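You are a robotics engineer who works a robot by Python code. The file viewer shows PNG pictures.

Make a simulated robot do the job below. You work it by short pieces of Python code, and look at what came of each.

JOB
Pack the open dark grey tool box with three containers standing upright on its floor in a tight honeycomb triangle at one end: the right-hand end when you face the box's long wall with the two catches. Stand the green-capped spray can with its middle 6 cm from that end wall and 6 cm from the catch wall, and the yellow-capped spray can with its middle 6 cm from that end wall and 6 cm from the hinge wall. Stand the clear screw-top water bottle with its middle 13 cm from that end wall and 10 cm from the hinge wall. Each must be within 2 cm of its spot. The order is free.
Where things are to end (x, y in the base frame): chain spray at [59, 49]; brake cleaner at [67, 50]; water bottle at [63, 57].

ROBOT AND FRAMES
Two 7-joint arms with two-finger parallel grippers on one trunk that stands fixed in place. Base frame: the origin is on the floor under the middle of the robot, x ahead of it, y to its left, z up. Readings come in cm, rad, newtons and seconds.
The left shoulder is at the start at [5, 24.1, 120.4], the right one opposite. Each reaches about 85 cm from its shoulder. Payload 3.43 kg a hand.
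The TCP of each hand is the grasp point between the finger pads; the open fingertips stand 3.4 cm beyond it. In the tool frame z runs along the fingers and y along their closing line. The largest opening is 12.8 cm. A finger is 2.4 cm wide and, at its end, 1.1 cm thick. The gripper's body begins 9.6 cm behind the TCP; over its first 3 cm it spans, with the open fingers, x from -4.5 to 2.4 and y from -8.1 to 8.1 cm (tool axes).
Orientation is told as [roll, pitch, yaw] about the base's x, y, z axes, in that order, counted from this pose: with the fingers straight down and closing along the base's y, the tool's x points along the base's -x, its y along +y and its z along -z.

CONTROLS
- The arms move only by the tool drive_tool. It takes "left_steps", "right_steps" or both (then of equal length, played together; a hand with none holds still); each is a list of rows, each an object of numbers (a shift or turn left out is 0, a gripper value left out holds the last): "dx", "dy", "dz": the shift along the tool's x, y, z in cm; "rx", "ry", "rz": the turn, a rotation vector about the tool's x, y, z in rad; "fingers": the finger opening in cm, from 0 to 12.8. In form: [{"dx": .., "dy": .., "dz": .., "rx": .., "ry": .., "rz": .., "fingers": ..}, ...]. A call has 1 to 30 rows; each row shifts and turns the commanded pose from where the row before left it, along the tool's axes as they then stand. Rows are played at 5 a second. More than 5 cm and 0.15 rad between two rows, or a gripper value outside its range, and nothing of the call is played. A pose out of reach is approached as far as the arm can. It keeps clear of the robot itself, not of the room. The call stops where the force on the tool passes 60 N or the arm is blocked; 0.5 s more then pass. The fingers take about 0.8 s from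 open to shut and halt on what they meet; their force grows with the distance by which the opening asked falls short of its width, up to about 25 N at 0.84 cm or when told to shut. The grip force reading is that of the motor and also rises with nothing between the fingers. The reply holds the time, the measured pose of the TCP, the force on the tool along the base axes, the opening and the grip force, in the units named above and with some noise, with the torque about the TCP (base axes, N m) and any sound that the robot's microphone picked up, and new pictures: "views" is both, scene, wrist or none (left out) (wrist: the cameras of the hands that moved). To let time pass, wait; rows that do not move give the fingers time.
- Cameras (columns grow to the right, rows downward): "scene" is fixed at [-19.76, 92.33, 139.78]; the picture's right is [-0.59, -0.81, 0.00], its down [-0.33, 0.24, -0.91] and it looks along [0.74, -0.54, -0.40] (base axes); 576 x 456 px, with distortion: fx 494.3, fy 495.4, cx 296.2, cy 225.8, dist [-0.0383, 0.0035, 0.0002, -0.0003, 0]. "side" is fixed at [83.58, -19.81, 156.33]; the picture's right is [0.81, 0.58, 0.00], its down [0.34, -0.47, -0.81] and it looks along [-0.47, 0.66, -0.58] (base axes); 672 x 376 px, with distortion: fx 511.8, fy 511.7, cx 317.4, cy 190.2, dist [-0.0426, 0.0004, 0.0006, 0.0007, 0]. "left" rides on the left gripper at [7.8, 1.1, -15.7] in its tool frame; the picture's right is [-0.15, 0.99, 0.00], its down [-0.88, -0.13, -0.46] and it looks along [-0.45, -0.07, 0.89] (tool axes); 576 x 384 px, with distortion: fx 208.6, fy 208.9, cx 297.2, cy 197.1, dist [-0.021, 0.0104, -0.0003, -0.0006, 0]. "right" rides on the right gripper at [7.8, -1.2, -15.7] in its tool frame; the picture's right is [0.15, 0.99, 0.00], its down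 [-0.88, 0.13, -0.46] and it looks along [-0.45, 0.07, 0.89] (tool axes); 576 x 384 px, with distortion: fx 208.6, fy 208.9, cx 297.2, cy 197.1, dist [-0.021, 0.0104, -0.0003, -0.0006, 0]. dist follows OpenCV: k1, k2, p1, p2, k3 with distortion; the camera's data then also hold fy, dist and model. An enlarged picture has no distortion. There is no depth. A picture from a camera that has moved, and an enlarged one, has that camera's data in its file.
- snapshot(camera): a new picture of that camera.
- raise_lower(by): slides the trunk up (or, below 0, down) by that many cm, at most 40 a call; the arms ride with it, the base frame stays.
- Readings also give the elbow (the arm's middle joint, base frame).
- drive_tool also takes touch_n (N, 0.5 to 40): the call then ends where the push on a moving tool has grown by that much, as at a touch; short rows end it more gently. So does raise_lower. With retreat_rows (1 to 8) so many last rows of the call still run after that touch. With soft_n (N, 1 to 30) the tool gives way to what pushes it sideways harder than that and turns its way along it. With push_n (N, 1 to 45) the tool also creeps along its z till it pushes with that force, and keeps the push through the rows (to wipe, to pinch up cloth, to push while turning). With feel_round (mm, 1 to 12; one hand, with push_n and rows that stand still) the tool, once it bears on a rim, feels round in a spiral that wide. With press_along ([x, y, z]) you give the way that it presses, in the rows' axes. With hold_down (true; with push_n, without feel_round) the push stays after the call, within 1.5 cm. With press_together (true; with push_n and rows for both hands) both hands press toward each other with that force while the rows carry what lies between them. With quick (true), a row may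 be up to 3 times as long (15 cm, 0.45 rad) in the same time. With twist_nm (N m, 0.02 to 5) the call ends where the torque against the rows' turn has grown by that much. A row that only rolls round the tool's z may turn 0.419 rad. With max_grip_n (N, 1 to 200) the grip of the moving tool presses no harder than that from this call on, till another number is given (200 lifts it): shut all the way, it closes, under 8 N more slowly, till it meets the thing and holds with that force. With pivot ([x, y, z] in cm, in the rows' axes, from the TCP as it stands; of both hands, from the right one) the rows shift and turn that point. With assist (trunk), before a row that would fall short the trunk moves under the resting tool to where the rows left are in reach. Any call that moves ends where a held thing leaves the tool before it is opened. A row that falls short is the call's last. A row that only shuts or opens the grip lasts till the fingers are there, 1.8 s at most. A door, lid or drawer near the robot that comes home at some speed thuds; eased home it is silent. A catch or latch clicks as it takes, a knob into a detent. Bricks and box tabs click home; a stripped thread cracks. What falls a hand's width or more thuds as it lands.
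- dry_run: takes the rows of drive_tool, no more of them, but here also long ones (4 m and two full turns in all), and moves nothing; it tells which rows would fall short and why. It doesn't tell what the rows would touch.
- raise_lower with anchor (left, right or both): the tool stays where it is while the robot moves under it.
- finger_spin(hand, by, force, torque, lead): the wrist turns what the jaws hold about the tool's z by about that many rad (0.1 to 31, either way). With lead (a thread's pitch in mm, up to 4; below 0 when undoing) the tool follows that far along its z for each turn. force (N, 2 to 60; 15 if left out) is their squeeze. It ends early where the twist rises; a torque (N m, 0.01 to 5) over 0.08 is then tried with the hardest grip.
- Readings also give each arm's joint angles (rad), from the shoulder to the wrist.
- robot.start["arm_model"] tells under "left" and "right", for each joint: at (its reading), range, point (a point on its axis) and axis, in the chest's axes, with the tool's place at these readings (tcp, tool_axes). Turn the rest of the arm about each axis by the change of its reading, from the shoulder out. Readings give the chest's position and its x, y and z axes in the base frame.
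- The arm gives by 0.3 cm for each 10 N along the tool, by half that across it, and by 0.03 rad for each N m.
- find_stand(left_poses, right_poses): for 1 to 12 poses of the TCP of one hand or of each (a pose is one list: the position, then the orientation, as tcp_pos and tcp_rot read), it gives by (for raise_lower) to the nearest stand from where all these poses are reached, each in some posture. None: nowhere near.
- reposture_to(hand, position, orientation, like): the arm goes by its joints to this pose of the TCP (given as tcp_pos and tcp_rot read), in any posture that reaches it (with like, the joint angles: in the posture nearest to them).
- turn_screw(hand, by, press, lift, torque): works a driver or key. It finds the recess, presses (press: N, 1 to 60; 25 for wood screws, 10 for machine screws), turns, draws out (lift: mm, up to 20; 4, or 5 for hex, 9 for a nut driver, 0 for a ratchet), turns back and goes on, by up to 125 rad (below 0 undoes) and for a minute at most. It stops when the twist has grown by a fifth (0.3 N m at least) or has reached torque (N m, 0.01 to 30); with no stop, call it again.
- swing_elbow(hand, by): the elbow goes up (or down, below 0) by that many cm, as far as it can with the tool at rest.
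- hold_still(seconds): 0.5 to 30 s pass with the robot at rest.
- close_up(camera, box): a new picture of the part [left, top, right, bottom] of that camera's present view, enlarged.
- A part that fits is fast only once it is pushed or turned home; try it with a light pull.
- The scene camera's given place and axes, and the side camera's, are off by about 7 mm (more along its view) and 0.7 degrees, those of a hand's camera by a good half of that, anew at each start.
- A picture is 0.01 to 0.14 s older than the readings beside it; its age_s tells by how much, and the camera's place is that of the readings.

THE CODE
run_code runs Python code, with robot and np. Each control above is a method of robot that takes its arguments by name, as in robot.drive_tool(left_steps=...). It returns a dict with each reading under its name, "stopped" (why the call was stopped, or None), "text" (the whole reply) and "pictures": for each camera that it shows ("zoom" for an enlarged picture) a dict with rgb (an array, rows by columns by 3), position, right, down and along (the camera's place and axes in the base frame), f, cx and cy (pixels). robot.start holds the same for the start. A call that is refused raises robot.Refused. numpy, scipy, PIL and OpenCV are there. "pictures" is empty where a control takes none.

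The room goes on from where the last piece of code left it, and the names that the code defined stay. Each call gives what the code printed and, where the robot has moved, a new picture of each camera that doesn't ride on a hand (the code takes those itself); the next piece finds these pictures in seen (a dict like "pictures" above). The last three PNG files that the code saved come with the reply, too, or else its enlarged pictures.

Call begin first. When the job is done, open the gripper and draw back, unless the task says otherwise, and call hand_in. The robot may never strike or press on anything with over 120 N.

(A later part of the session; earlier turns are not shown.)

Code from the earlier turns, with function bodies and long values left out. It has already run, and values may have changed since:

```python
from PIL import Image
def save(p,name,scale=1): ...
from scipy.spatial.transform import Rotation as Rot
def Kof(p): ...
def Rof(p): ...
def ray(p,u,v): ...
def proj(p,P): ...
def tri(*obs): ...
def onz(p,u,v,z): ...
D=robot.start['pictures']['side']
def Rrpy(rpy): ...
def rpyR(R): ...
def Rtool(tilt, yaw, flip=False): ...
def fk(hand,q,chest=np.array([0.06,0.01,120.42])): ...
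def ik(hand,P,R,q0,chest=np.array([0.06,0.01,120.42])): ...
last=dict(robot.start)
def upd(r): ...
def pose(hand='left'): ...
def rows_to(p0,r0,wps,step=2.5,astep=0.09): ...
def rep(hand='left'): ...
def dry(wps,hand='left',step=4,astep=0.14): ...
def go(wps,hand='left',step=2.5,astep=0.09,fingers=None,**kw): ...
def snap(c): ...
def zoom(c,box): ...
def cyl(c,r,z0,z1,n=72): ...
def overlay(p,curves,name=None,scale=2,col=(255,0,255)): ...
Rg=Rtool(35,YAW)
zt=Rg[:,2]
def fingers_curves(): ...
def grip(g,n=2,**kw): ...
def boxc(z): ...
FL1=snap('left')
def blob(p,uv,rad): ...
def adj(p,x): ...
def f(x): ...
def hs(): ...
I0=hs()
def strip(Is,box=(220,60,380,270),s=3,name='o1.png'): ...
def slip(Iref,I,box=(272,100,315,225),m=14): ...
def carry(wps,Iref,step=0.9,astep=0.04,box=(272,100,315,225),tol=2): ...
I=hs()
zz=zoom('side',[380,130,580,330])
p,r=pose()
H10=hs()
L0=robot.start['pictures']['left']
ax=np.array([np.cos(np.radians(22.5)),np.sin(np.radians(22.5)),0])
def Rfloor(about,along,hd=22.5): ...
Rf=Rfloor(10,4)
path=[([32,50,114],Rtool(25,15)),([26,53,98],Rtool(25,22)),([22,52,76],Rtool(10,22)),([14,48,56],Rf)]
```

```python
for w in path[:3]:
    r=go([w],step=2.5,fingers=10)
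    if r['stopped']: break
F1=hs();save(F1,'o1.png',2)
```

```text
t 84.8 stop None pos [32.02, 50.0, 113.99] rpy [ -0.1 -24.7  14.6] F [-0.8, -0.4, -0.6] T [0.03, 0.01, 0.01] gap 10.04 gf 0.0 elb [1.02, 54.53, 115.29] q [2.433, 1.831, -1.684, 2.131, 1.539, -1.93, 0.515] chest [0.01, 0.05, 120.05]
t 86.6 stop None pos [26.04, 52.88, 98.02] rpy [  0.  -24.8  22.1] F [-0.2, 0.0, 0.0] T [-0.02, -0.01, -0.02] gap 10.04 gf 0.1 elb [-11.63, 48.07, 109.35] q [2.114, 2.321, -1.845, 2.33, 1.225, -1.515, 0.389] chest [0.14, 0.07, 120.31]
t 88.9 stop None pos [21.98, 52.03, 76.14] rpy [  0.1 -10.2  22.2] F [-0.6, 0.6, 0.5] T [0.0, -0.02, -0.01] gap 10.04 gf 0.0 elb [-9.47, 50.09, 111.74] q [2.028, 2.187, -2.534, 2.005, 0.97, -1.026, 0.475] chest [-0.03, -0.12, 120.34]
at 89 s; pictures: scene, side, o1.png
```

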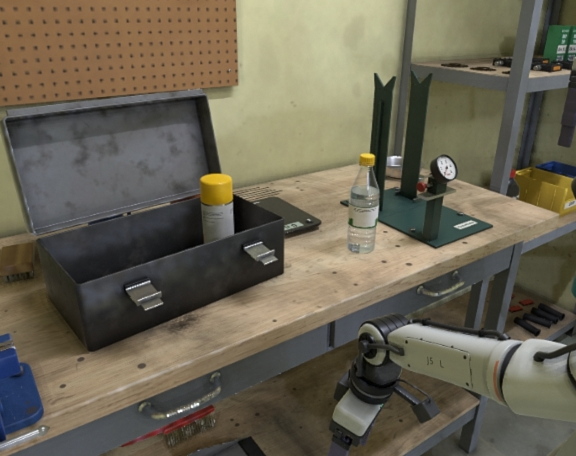

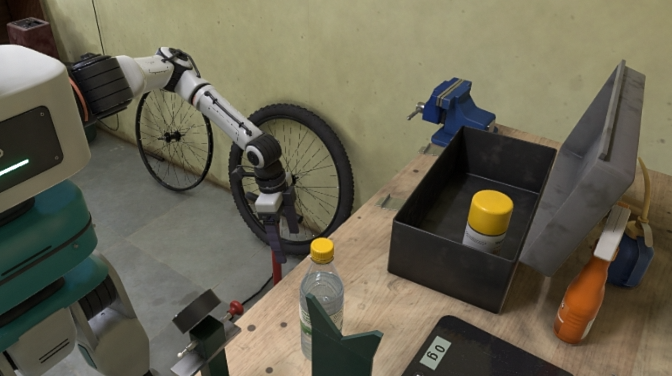

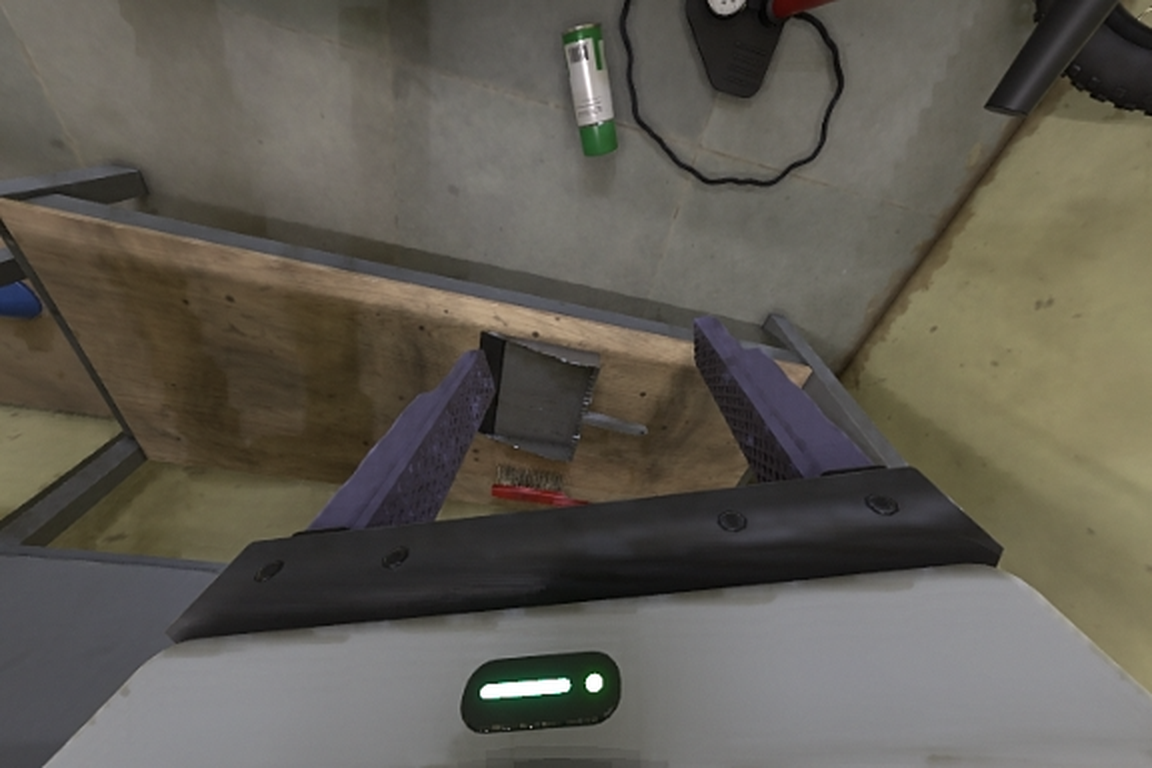

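```python
print('bottom',onz(F1,582/2,27/2,3.3),'cap',onz(F1,600/2,153/2,3.3))
T=np.array([12.5,51,3.3+37.5])-1.4*Rf[:,2]
dry(path[3:]+[(T+[0,-1.5,7],Rf),(T,Rf)],step=2.5,astep=0.1)
qa=np.array(last['left_joint angles']);ch=np.array(last['chest position'])
q=qa.copy()
for P,R in [([20,51,70],Rtool(8,22)),([17,50,63],Rfloor(5,6)),path[3],(T+[0,-1.5,7],Rf),(T,Rf)]:
    q,e=ik('left',np.array(P,float),R,q,ch);print(q.round(2),round(e,2),fk('left',q,ch)[2][3].round(0))
print('natural')
q=np.array([-0.5,0.8,0.3,1.8,0.9,-1.0,0.5])
for P,R in [pose(),([20,51,70],Rtool(8,22)),([17,50,63],Rfloor(5,6)),path[3],(T+[0,-1.5,7],Rf),(T,Rf)]:
    q,e=ik('left',np.array(P,float),R,q,ch);print(q.round(2),round(e,2),fk('left',q,ch)[2][3].round(0))
```

```text
bottom [ 5.04 48.11  3.3 ] cap [21.31 55.17  3.3 ]
15 every row is in reach
[ 1.48  1.7  -2.55  1.88  0.87 -0.5   1.01] 0.0 [  2.  55. 119.]
[ 1.    1.38 -2.38  1.74  0.39 -0.43  1.72] 0.0 [ 10.  54. 115.]
[ 0.72  1.12 -2.27  1.55  0.27 -0.51  1.99] 0.0 [ 14.  51. 108.]
[ 0.5   0.93 -2.16  1.18  0.2  -0.35  2.11] 0.0 [ 13.  48. 102.]
[ 0.31  0.6  -2.22  0.55  0.3  -0.04  2.18] 0.0 [12. 40. 95.]
natural
[-0.92  0.78  0.61  2.    0.9  -1.21  0.33] 0.0 [-11.  47. 106.]
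[-0.85  0.73  0.44  1.88  0.82 -1.11  0.3 ] 0.0 [-11.  45. 104.]
[-0.75  0.63  0.26  1.74  0.59 -1.04  0.33] 0.0 [-10.  43. 101.]
[-0.64  0.51  0.12  1.55  0.36 -0.96  0.38] 0.0 [-9. 39. 97.]
[-0.48  0.46  0.05  1.18  0.36 -0.74  0.28] 0.0 [-6. 38. 95.]
[-0.15  0.4  -0.02  0.55  0.51 -0.44  0.  ] 0.0 [ 3. 36. 92.]
at 89 s; pictures: scene, side
```

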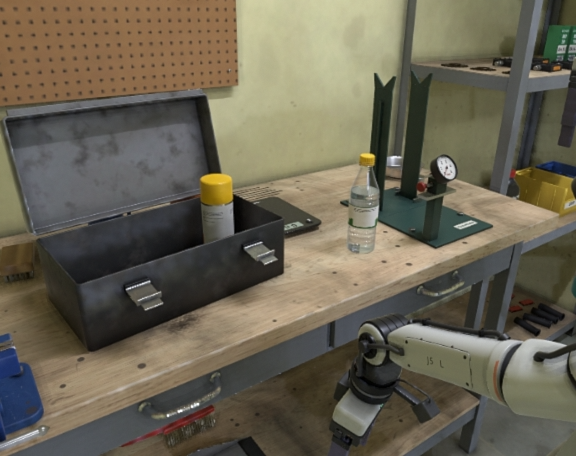

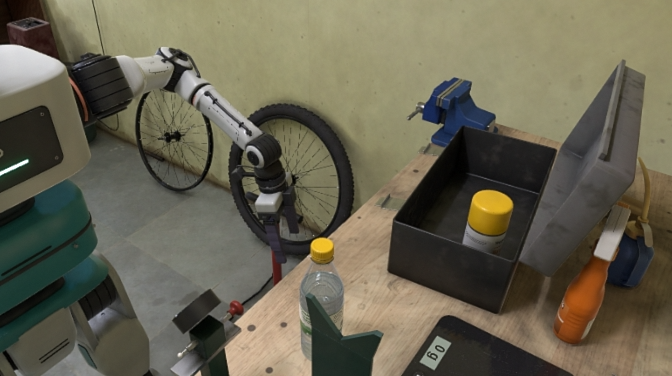

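```python
go([([17,50,64],Rfloor(5,6))],step=1.5,astep=0.06)
go([([13.5,48,58],Rf)],step=1.5,astep=0.06)
r=upd(robot.raise_lower(by=-18,touch_n=10));rep();rep('right');print(last['trunk travel left (down, up)'])
F2=hs();R2=snap('right');Image.fromarray(np.vstack([F2['rgb'],R2['rgb']])).resize((864,1152)).save('o1.png')
```

```text
t 91.3 stop None pos [16.97, 49.82, 63.88] rpy [ 5.  -6.  22.1] F [-0.5, -0.9, -1.2] T [0.01, 0.0, -0.02] gap 10.04 gf 0.1 elb [9.59, 54.71, 115.78] q [1.044, 1.41, -2.391, 1.78, 0.415, -0.454, 1.677] chest [0.02, 0.04, 120.16]
t 92.7 stop None pos [13.31, 48.22, 58.01] rpy [ 9.7 -3.8 21.5] F [0.6, -0.5, -0.2] T [-0.02, 0.01, -0.01] gap 10.04 gf 0.0 elb [11.32, 52.78, 109.97] q [0.648, 1.223, -2.128, 1.639, 0.291, -0.545, 1.862] chest [0.02, 0.0, 120.26]
t 104.6 stop None pos [13.14, 48.18, 40.11] rpy [ 9.7 -3.8 21.5] F [0.5, -0.1, -0.2] T [-0.01, -0.01, -0.02] gap 10.04 gf 0.0 elb [11.56, 52.65, 92.02] q [0.653, 1.229, -2.128, 1.646, 0.295, -0.548, 1.855] chest [0.06, -0.01, 102.05]
t 104.6 stop None pos [29.83, -18.04, 99.94] rpy [ 0.1 -0.1  0. ] F [-0.1, 0.0, 0.0] T [0.04, -0.02, -0.01] gap 12.83 gf 0.1 elb [23.25, -45.92, 114.81] q [2.157, 0.846, -1.431, 2.119, -0.918, 1.829, -1.751] chest [0.06, -0.01, 102.05]
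[-19.4, 20.7]
at 105 s; pictures: scene, side, o1.png
```

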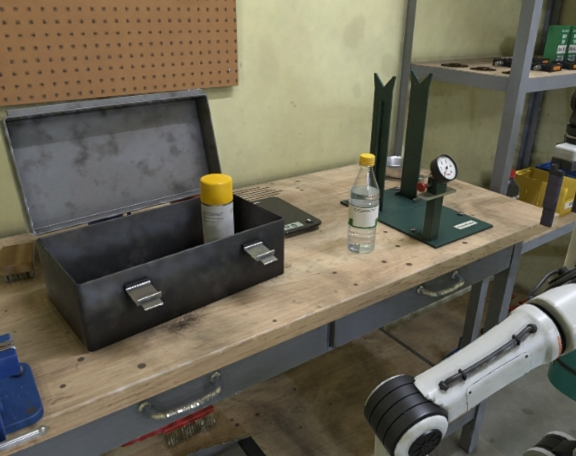

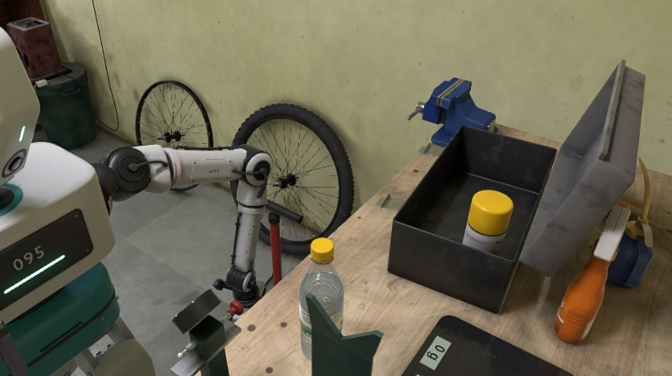

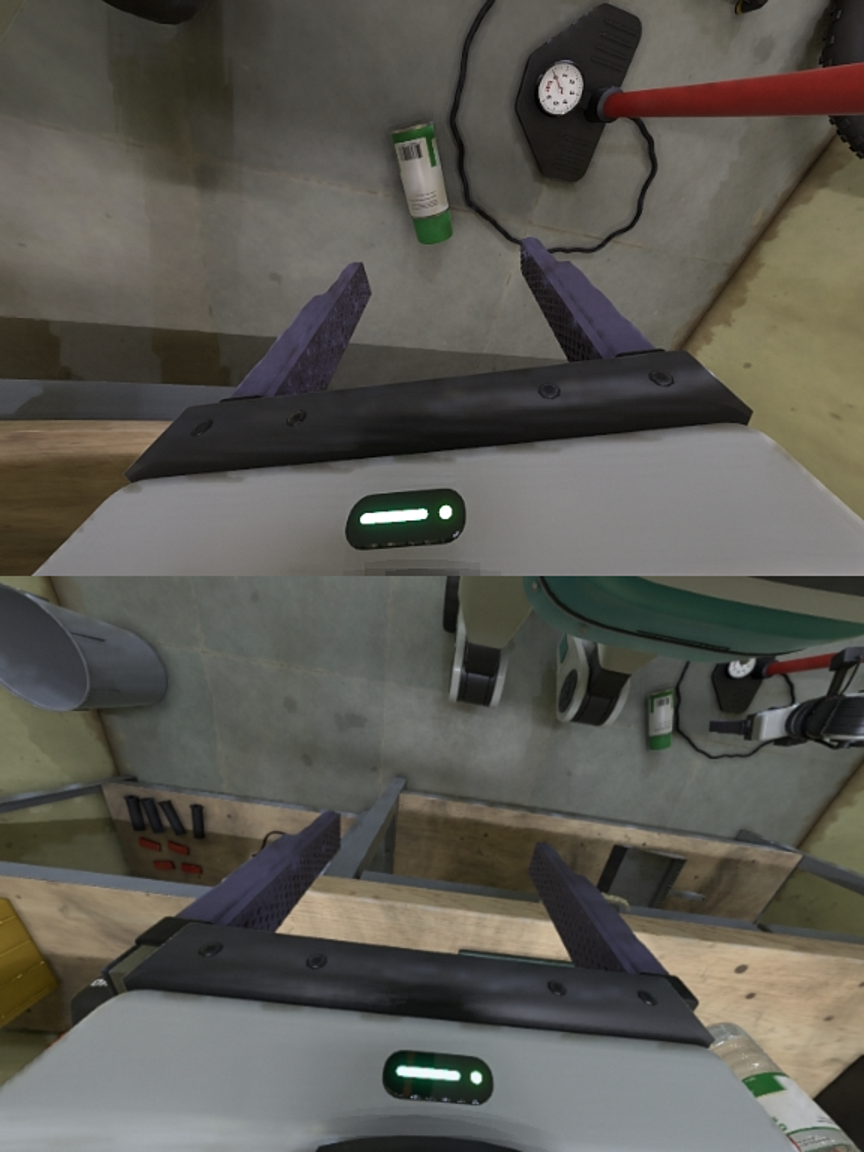

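```python
r=upd(robot.raise_lower(by=-19.3,touch_n=10));rep();rep('right');print(last['trunk travel left (down, up)'])
F3=hs()
def lying(b,hd,r=3.27,L=17.5,ss=(0,12.8,17.5),n=48):
    a=np.array([np.cos(np.radians(hd)),np.sin(np.radians(hd)),0]);p=np.array([-a[1],a[0],0]);t=np.linspace(0,2*np.pi,n)
    return [np.array([b[0],b[1],r])+s*a+r*np.outer(np.cos(t),p)+r*np.outer(np.sin(t),[0,0,1]) for s in ss]
overlay(F3,lying((5.2,48.2),23.4)+fingers_curves(),'o1.png')
```

```text
t 117.2 stop None pos [13.28, 48.11, 20.92] rpy [ 9.7 -3.8 21.5] F [-0.1, -0.9, -0.3] T [0.05, 0.03, 0.0] gap 10.04 gf 0.0 elb [11.5, 52.76, 72.45] q [0.654, 1.227, -2.129, 1.646, 0.293, -0.548, 1.857] chest [-0.04, -0.04, 82.92]
t 117.2 stop None pos [29.89, -18.01, 80.64] rpy [ 0.1 -0.1  0. ] F [0.3, -0.2, 0.3] T [-0.03, -0.02, -0.03] gap 12.83 gf 0.0 elb [23.01, -46.11, 95.36] q [2.155, 0.845, -1.429, 2.121, -0.918, 1.829, -1.749] chest [-0.04, -0.04, 82.92]
[-0.1, 40.0]
at 117 s; pictures: scene, side, o1.png
```

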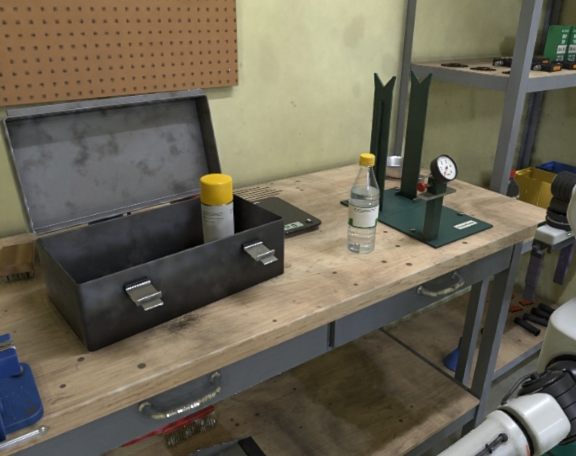

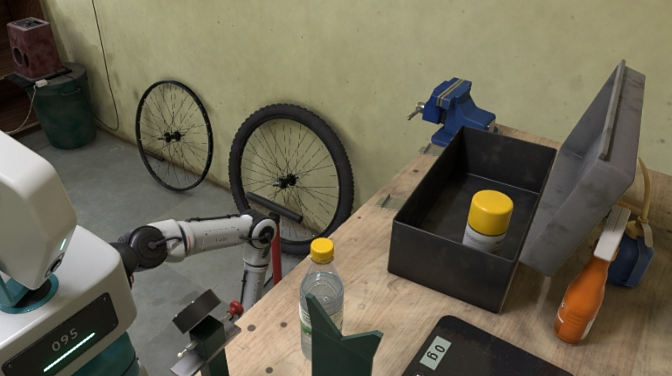

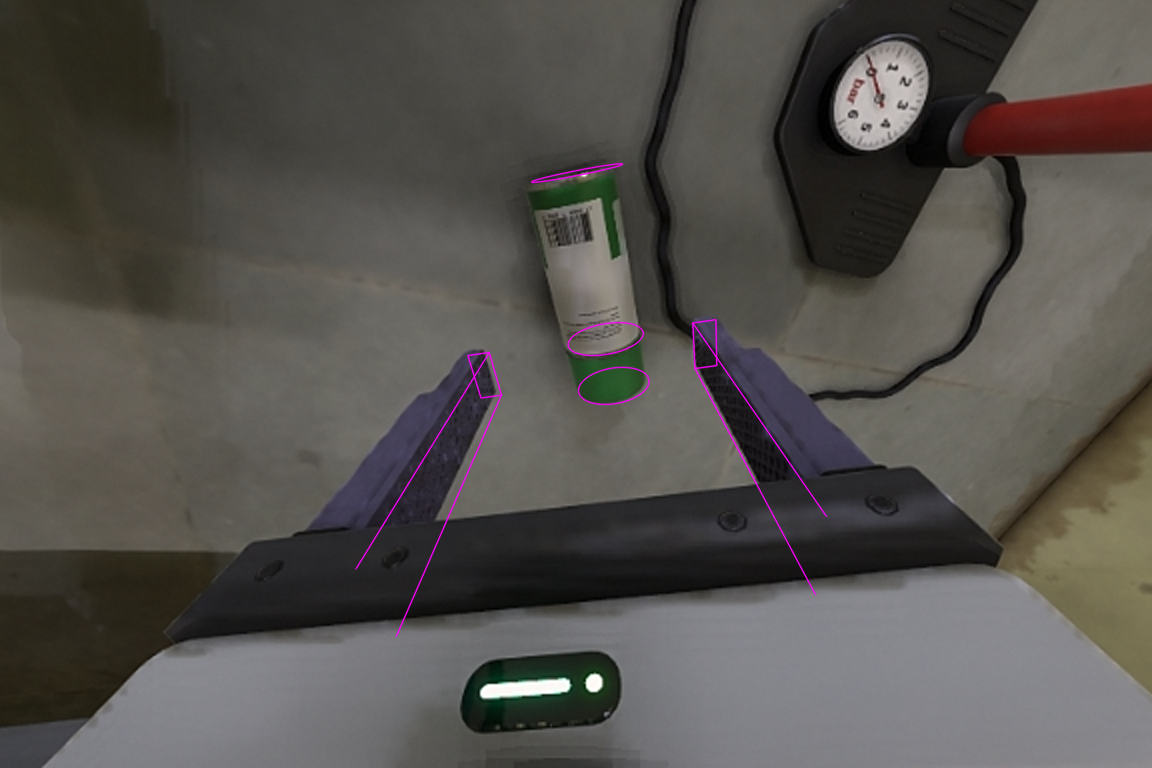

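```python
hd=23.4;ax=np.array([np.cos(np.radians(hd)),np.sin(np.radians(hd)),0]);pp=np.array([-ax[1],ax[0],0])
B=np.array([5.3,48.05,3.27]);Gf=B+8.0*ax
for about,along,d in((9,4,2.0),(7,4,2.2),(10,5,1.9),(9,0,2.0)):
    R=Rfloor(about,along,hd);T=Gf-(3.4-d)*R[:,2]
    print(about,along,T.round(2),np.linalg.norm(T-23.6*R[:,2]-[4.96,24.08,82.92]).round(2),end=' ');dry([(T-7*R[:,2],R),(T,R)],step=1.5)
Rf=Rfloor(9,4,hd);Tf=Gf-1.4*Rf[:,2]
go([(Tf-6*Rf[:,2],Rf)],step=1.2,fingers=8.6)
F4=hs();overlay(F4,lying(B,hd)+fingers_curves(),'o1.png')
```

```text
9 4 [12.64 50.99  4.65] 60.07 12 every row is in reach
7 4 [12.62 51.06  4.46] 60.41 12 every row is in reach
10 5 [12.63 50.94  4.74] 59.83 12 every row is in reach
9 0 [12.73 51.03  4.65] 60.5 12 every row is in reach
t 119.4 stop None pos [12.67, 50.07, 10.46] rpy [ 9.2 -4.  22.7] F [0.2, 1.0, -0.5] T [-0.05, 0.01, -0.01] gap 8.64 gf 0.0 elb [12.34, 47.56, 63.63] q [0.396, 0.909, -2.021, 1.079, 0.267, -0.288, 1.977] chest [-0.04, -0.04, 82.93]
at 119 s; pictures: scene, side, o1.png
```

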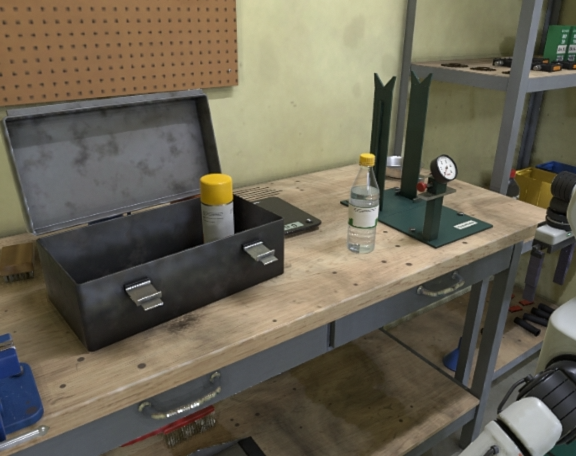

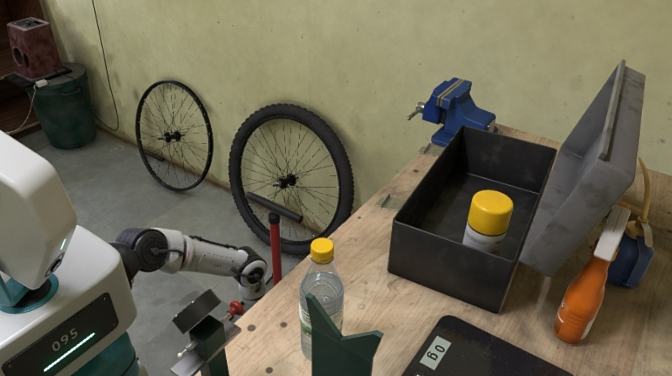

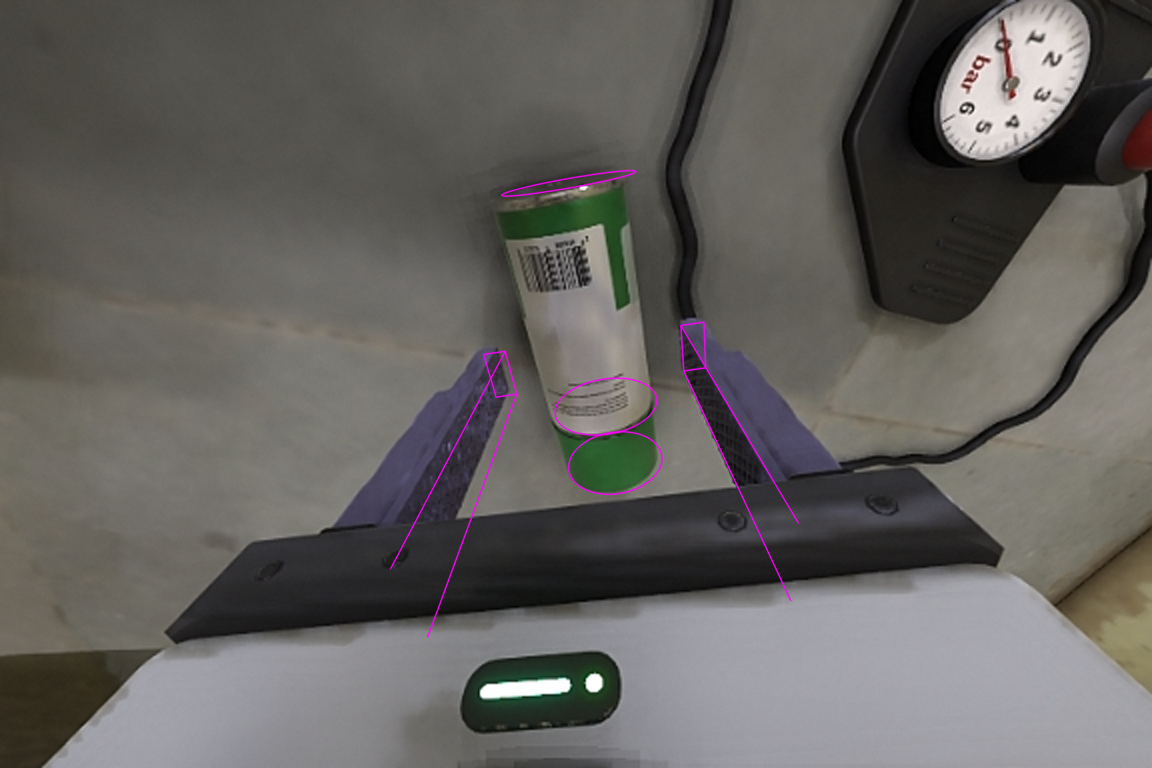

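```python
B=B-0.13*pp;Gf=B+8.1*ax;Rf=Rfloor(8.5,4,hd);Tf=Gf-1.25*Rf[:,2]
go([(Tf-2*Rf[:,2],Rf)],step=0.6,touch_n=4)
if not last['stopped']: go([(Tf,Rf)],step=0.25,touch_n=4)
print(Tf)
F5=hs();overlay(F5,lying(B,hd)+fingers_curves(),'o1.png')
p,r=pose();print('axis in tool',r.T@(Gf-p))
```

```text
t 121.5 stop None pos [12.71, 50.54, 6.53] rpy [ 8.8 -4.1 23.1] F [0.4, 0.4, -0.8] T [0.01, -0.01, -0.02] gap 8.64 gf 0.0 elb [11.57, 43.27, 59.84] q [0.319, 0.728, -2.046, 0.738, 0.354, -0.124, 1.974] chest [-0.04, -0.04, 82.93]
t 123.7 stop None pos [12.8, 50.88, 4.35] rpy [ 8.2 -4.  22.8] F [0.9, -0.5, -0.1] T [0.0, -0.02, -0.04] gap 8.64 gf 0.0 elb [11.36, 39.79, 56.97] q [0.283, 0.578, -2.213, 0.457, 0.475, 0.037, 2.035] chest [-0.04, -0.04, 82.93]
[12.77861654 50.94380736  4.50325834]
axis in tool [-0.01561511  0.09530638  1.10855271]
at 124 s; pictures: scene, side, o1.png
```

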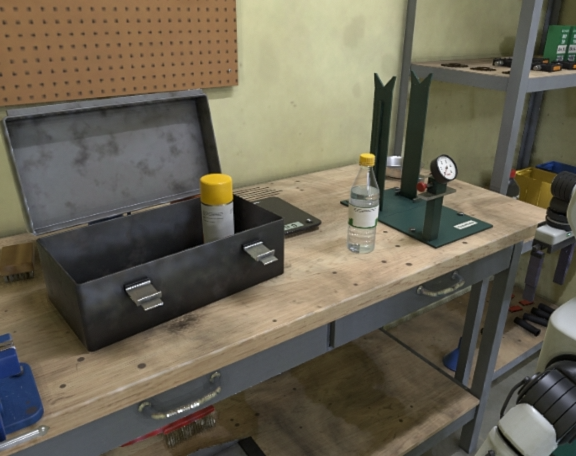

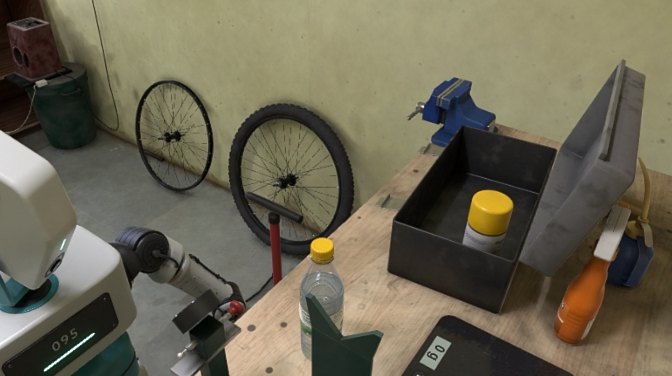

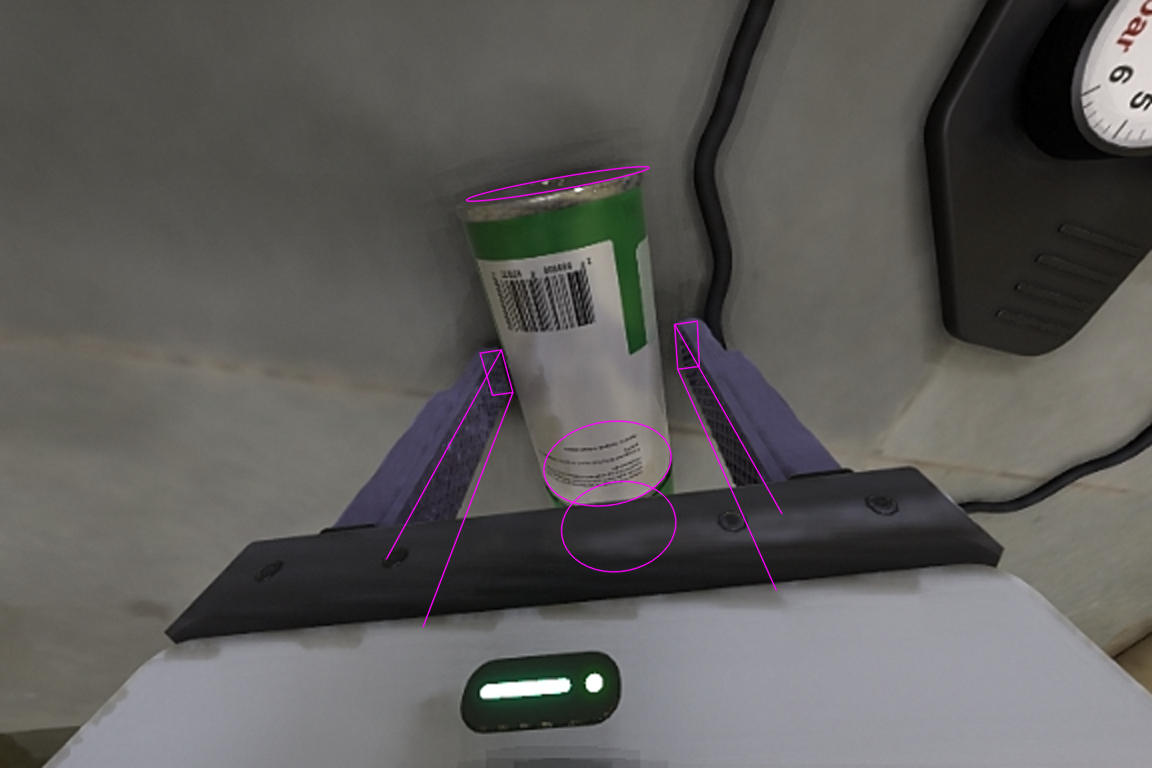

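```python
grip(7.4);grip(0,4)
pF,rF=pose();J0=hs()
go([(pF-1.6*rF[:,2],None)],step=0.3)
J1=hs();upd(robot.hold_still(seconds=5));rep();J2=hs()
p,r=pose()
go([(p+[0.5,-1,0.4],None),(p+[-0.5,0,0.2],None),(p+[0,0,1.2],None),(p+[0,0,0.2],None)],step=1)
J3=hs();bx=(255,112,315,245)
print([slip(J0,j,bx) for j in (J1,J2,J3)])
strip([J0,J1,J2,J3],box=(210,60,370,270),s=2.5)
```

```text
t 124.9 stop None pos [12.79, 50.87, 4.35] rpy [ 8.2 -4.  22.7] F [0.6, 0.1, -0.8] T [0.01, 0.0, 0.01] gap 7.46 gf 0.0 elb [11.36, 39.79, 56.97] q [0.283, 0.578, -2.213, 0.459, 0.475, 0.035, 2.035] chest [-0.04, -0.04, 82.93]
t 126.5 stop None pos [12.79, 50.86, 4.35] rpy [ 8.2 -4.  22.7] F [-0.1, 0.3, 0.1] T [0.06, -0.01, -0.02] gap 6.57 gf 25.0 elb [11.4, 39.77, 56.75] q [0.283, 0.578, -2.215, 0.461, 0.475, 0.033, 2.035] chest [-0.04, -0.04, 82.93]
t 128.0 stop None pos [12.84, 50.66, 6.0] rpy [ 8.2 -4.  22.7] F [-0.7, -0.1, -3.5] T [0.03, 0.02, 0.01] gap 6.57 gf 24.7 elb [11.76, 42.97, 59.23] q [0.311, 0.703, -2.058, 0.688, 0.386, -0.086, 1.953] chest [-0.04, -0.03, 82.93]
t 133.0 stop None pos [12.85, 50.69, 5.99] rpy [ 8.2 -4.  22.7] F [-0.2, 0.3, -3.5] T [0.0, -0.02, 0.0] gap 6.57 gf 24.9 elb [11.76, 42.97, 59.23] q [0.311, 0.703, -2.059, 0.684, 0.386, -0.084, 1.953] chest [-0.04, -0.03, 82.93]
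t 134.9 stop None pos [12.87, 50.76, 6.1] rpy [ 8.2 -3.8 22.8] F [-0.1, 0.0, -1.9] T [0.01, -0.03, 0.01] gap 6.57 gf 24.9 elb [11.72, 42.8, 59.11] q [0.312, 0.712, -2.053, 0.696, 0.394, -0.089, 1.937] chest [-0.04, -0.03, 82.93]
[(0, 0, 0.99), (0, 0, 0.99), (0, 0, 0.99)]
at 135 s; pictures: scene, side, o1.png
```

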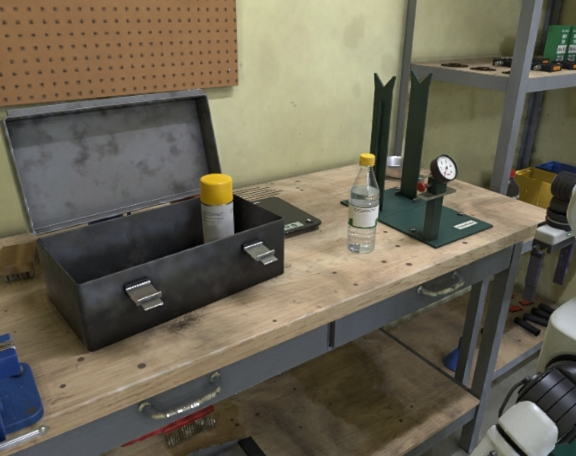

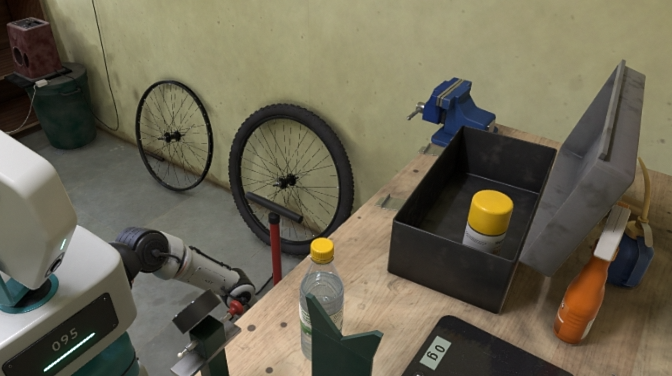

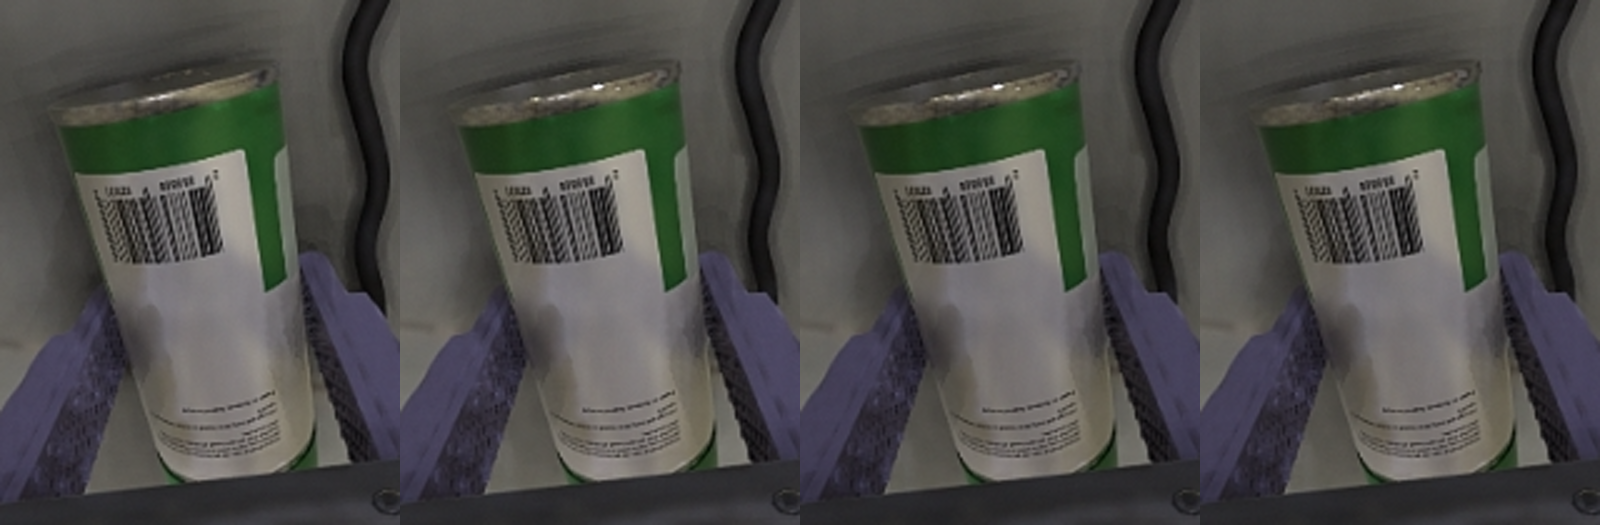

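```python
a_t=rF.T@ax;b_t=rF.T@(B-pF);print(a_t,b_t)
ok=carry([([12.8,50,11],Rf),([13,48,21],Rf)],J0,step=0.7,box=bx)
if ok:
    for by in (18,19.4):
        r=upd(robot.raise_lower(by=by,touch_n=12));rep();s=slip(J0,hs(),bx);print(s)
        if r['stopped'] or max(abs(s[0]),abs(s[1]))>2: break
save(hs(),'o1.png',1.5)
Rup=Rtool(94,3)
print('can axis when up',Rup@a_t)
up=[([20,51,72],Rtool(12,22)),([23,53,98],Rtool(25,22)),([32,50,114],Rtool(30,15)),([46,42,112],Rtool(60,8)),([50,34,104],Rup),([50,33.5,98.3],Rup)]
dry(up,step=5.5,astep=0.2)
q=np.array(last['left_joint angles']);ch=np.array(last['chest position'])
p0,r0=pose()
for P,R in up:
    P=np.array(P,float);rv=Rot.from_matrix(r0.T@R).as_rotvec()
    for t in (0.25,.5,.75,1):
        q,e=ik('left',p0+(P-p0)*t,r0@Rot.from_rotvec(rv*t).as_matrix(),q,ch)
    print(q.round(2),round(e,2),fk('left',q,ch)[2][3].round(0));p0,r0=P,R
```

```text
[-0.99755554  0.0014654   0.06986271] [8.04792155 0.09779092 0.545895  ]
t 136.8 stop None pos [12.66, 50.08, 11.01] rpy [ 8.4 -4.  22.9] F [-0.1, -0.9, -2.5] T [0.0, -0.01, 0.0] gap 6.57 gf 24.3 elb [12.17, 48.11, 64.33] q [0.408, 0.932, -2.026, 1.105, 0.246, -0.278, 1.993] chest [-0.1, 0.02, 83.07]
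   slip (0, 0, 0.98)
t 140.1 stop None pos [13.14, 47.65, 21.16] rpy [ 8.6 -3.7 22.7] F [-0.2, -0.5, -3.6] T [0.01, 0.01, 0.02] gap 6.57 gf 25.2 elb [11.25, 52.79, 73.07] q [0.632, 1.244, -2.1, 1.663, 0.291, -0.539, 1.861] chest [0.08, 0.01, 82.85]
   slip (0, 0, 0.94)
t 151.8 stop None pos [13.04, 47.81, 39.03] rpy [ 8.6 -3.7 22.7] F [0.4, -0.9, -3.1] T [-0.01, -0.03, 0.03] gap 6.57 gf 24.7 elb [10.76, 52.81, 91.05] q [0.627, 1.246, -2.093, 1.662, 0.293, -0.538, 1.857] chest [-0.01, 0.15, 100.86]
(0, 0, 0.94)
t 164.4 stop None pos [13.1, 47.79, 58.48] rpy [ 8.7 -3.7 22.7] F [0.3, 0.1, -3.8] T [0.01, 0.0, 0.0] gap 6.56 gf 25.3 elb [10.87, 53.07, 110.1] q [0.634, 1.251, -2.098, 1.669, 0.295, -0.541, 1.854] chest [0.0, -0.05, 120.18]
(0, 0, 0.89)
can axis when up [2.97317139e-05 1.46897082e-03 9.99998921e-01]
20 every row is in reach
[ 0.78  1.72 -1.91  1.97  0.62 -0.43  1.3 ] 0.0 [  3.  55. 122.]
[ 0.69  2.47 -1.31  2.37  1.58 -0.47  0.49] 0.0 [ -9.  45. 138.]
[ 0.73  2.44 -0.69  2.2   2.05 -0.9   0.32] 0.0 [ -9.  45. 138.]
[ 0.7   1.94 -0.7   2.4   0.8  -0.75  1.24] 0.0 [ -0.  53. 129.]
[ 0.54  1.4  -1.21  2.28 -0.87 -1.08  2.04] 0.0 [  9.  54. 114.]
[ 0.47  1.28 -1.27  2.14 -1.03 -1.12  2.12] 0.0 [ 10.  53. 111.]
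at 164 s; pictures: scene, side, o1.png
```

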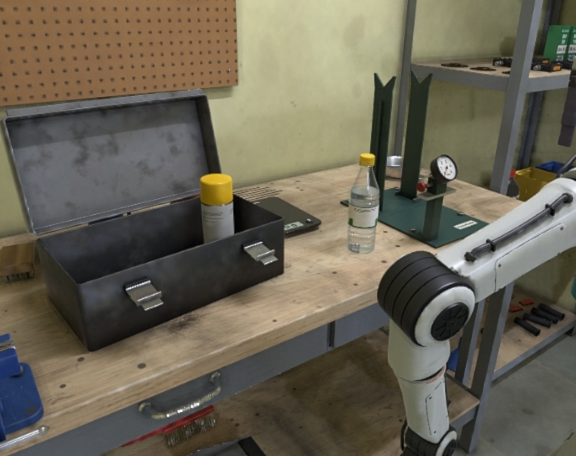

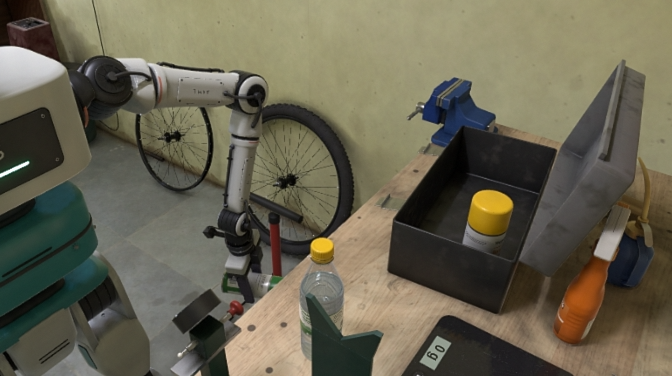

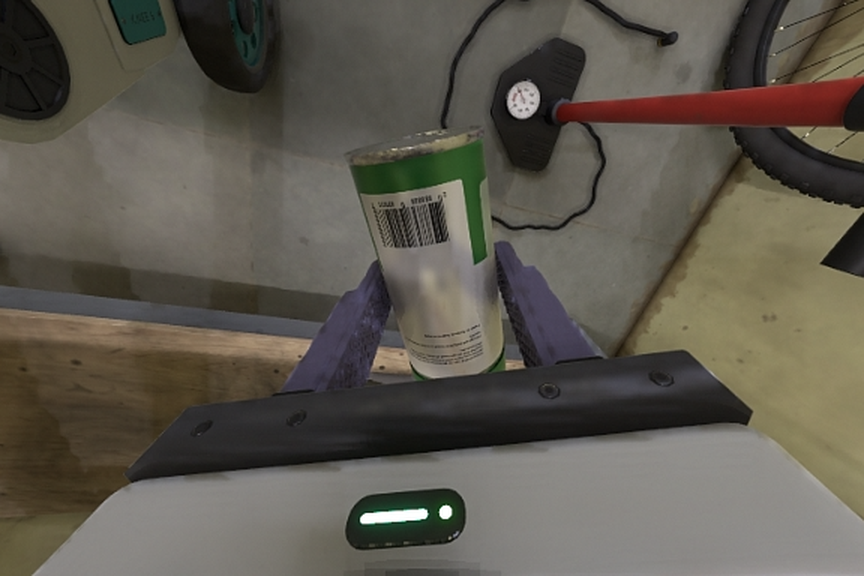

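```python
ok=carry([up[0],([21.5,52,85],Rtool(18,22)),up[1],([25,52,106],Rtool(28,20)),up[2]],J0,step=0.9,astep=0.04,box=bx)
print(ok);save(hs(),'o1.png',1.5)
dry(up[3:],step=2,astep=0.07)
```

```text
t 168.4 stop None pos [19.96, 50.96, 71.93] rpy [  0.1 -12.   21.8] F [-0.6, -0.3, -2.1] T [0.0, 0.0, 0.0] gap 6.56 gf 24.5 elb [2.79, 55.24, 121.84] q [0.771, 1.723, -1.906, 1.979, 0.604, -0.428, 1.312] chest [0.0, -0.06, 120.17]
   slip (0, 0, 0.79)
t 171.8 stop None pos [21.29, 52.12, 85.29] rpy [  0.2 -18.3  21.8] F [0.1, 0.8, -3.1] T [-0.01, 0.01, 0.04] gap 6.56 gf 24.4 elb [-4.44, 51.87, 130.68] q [0.719, 2.107, -1.618, 2.258, 0.939, -0.471, 0.977] chest [0.15, 0.05, 120.42]
   slip (0, 0, 0.7)
t 175.1 stop None pos [23.13, 52.99, 97.81] rpy [ -0.1 -25.   22.2] F [0.2, 1.0, -4.2] T [0.02, -0.01, -0.02] gap 6.56 gf 24.9 elb [-8.12, 45.05, 139.51] q [0.634, 2.463, -1.306, 2.372, 1.55, -0.415, 0.532] chest [0.05, 0.06, 120.46]
   slip (0, 0, 0.58)
t 177.6 stop None pos [24.94, 51.97, 105.93] rpy [ -0.4 -28.2  20.3] F [-0.5, 0.6, -3.1] T [-0.04, -0.02, -0.01] gap 6.56 gf 25.2 elb [-14.72, 44.42, 134.17] q [0.998, 2.499, -1.129, 2.37, 1.775, -0.833, 0.358] chest [0.04, 0.08, 120.44]
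   slip (0, 0, 0.59)
t 180.7 stop None pos [31.97, 49.97, 114.16] rpy [  0.2 -29.9  14.9] F [0.0, 0.7, -2.7] T [-0.02, 0.0, -0.02] gap 6.56 gf 24.7 elb [-9.29, 49.22, 131.47] q [0.99, 2.229, -0.723, 2.208, 1.845, -1.168, 0.445] chest [0.03, 0.09, 120.31]
   slip (0, 0, 0.51)
True
21 every row is in reach
at 181 s; pictures: scene, side, o1.png
```

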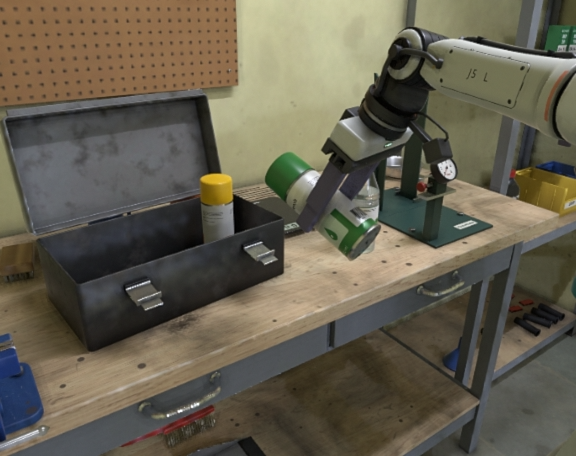

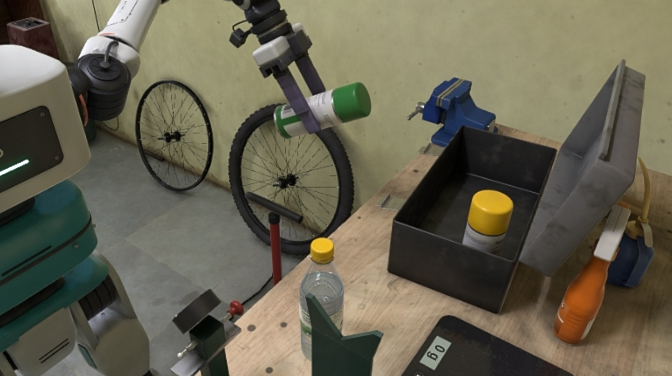

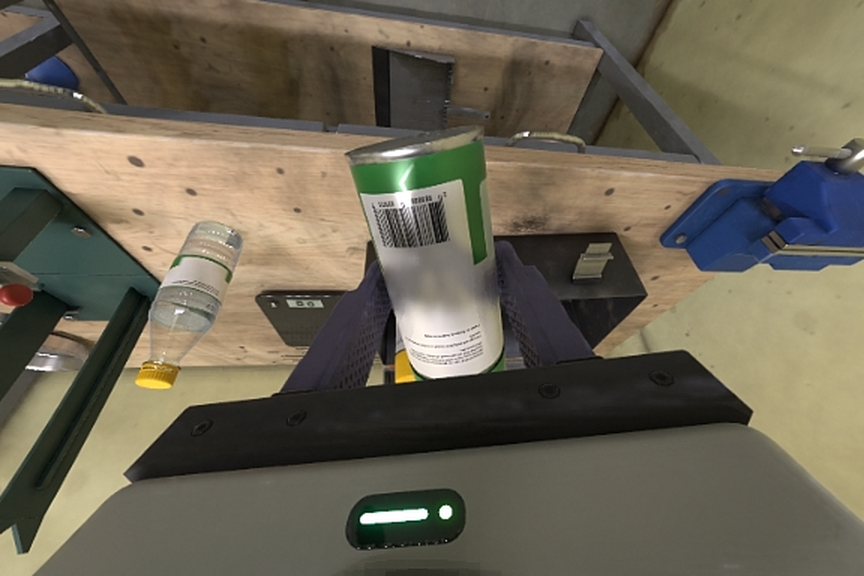

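```python
ok=carry([up[3],([48.5,37.5,108],Rtool(78,5)),([50,33.8,101.5],Rup)],J0,step=0.8,astep=0.035,box=bx)
print(ok)
p,r=pose();bw=p+r@b_t;print('bottom',bw,'axis',r@a_t)
I=hs();overlay(I,cyl(bw,3.27,bw[2],bw[2]+12.8),'o1.png',1.5)
zs=zoom('side',[220,130,440,350]);overlay(zs,cyl(bw,3.27,bw[2],bw[2]+17.3),'o2.png',1.5)
zc=zoom('scene',[250,130,450,330]);overlay(zc,cyl(bw,3.27,bw[2],bw[2]+17.3),'o3.png',1.5)
```

```text
t 185.4 stop None pos [46.04, 42.03, 111.85] rpy [ -0.6 -60.    8.6] F [-1.1, 0.1, -3.0] T [-0.02, 0.03, 0.04] gap 6.56 gf 24.9 elb [-0.29, 53.93, 125.92] q [0.925, 1.866, -0.883, 2.4, 0.82, -0.808, 1.154] chest [0.05, 0.08, 120.31]
   slip (0, -1, 0.69)
t 187.8 stop None pos [48.59, 37.37, 107.99] rpy [  1.7 -77.8   3.3] F [0.6, 0.5, -3.9] T [0.01, 0.03, 0.03] gap 6.56 gf 24.8 elb [4.42, 55.33, 121.37] q [0.899, 1.669, -1.258, 2.445, -0.187, -0.88, 1.745] chest [0.05, 0.07, 120.31]
   slip (0, -1, 0.7)
t 190.1 stop None pos [49.94, 33.94, 101.63] rpy [-176.8  -85.8  179.9] F [0.1, 0.6, -3.3] T [-0.03, 0.0, -0.04] gap 6.56 gf 24.6 elb [10.83, 54.05, 113.98] q [0.689, 1.354, -1.445, 2.217, -0.944, -1.145, 2.108] chest [0.06, 0.08, 120.31]
   slip (0, -1, 0.53)
True
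bottom [51.06373305 34.06618242 93.64264075] axis [-0.00305691  0.00534987  0.99998102]
at 190 s; pictures: scene, side, o1.png, o2.png, o3.png
```

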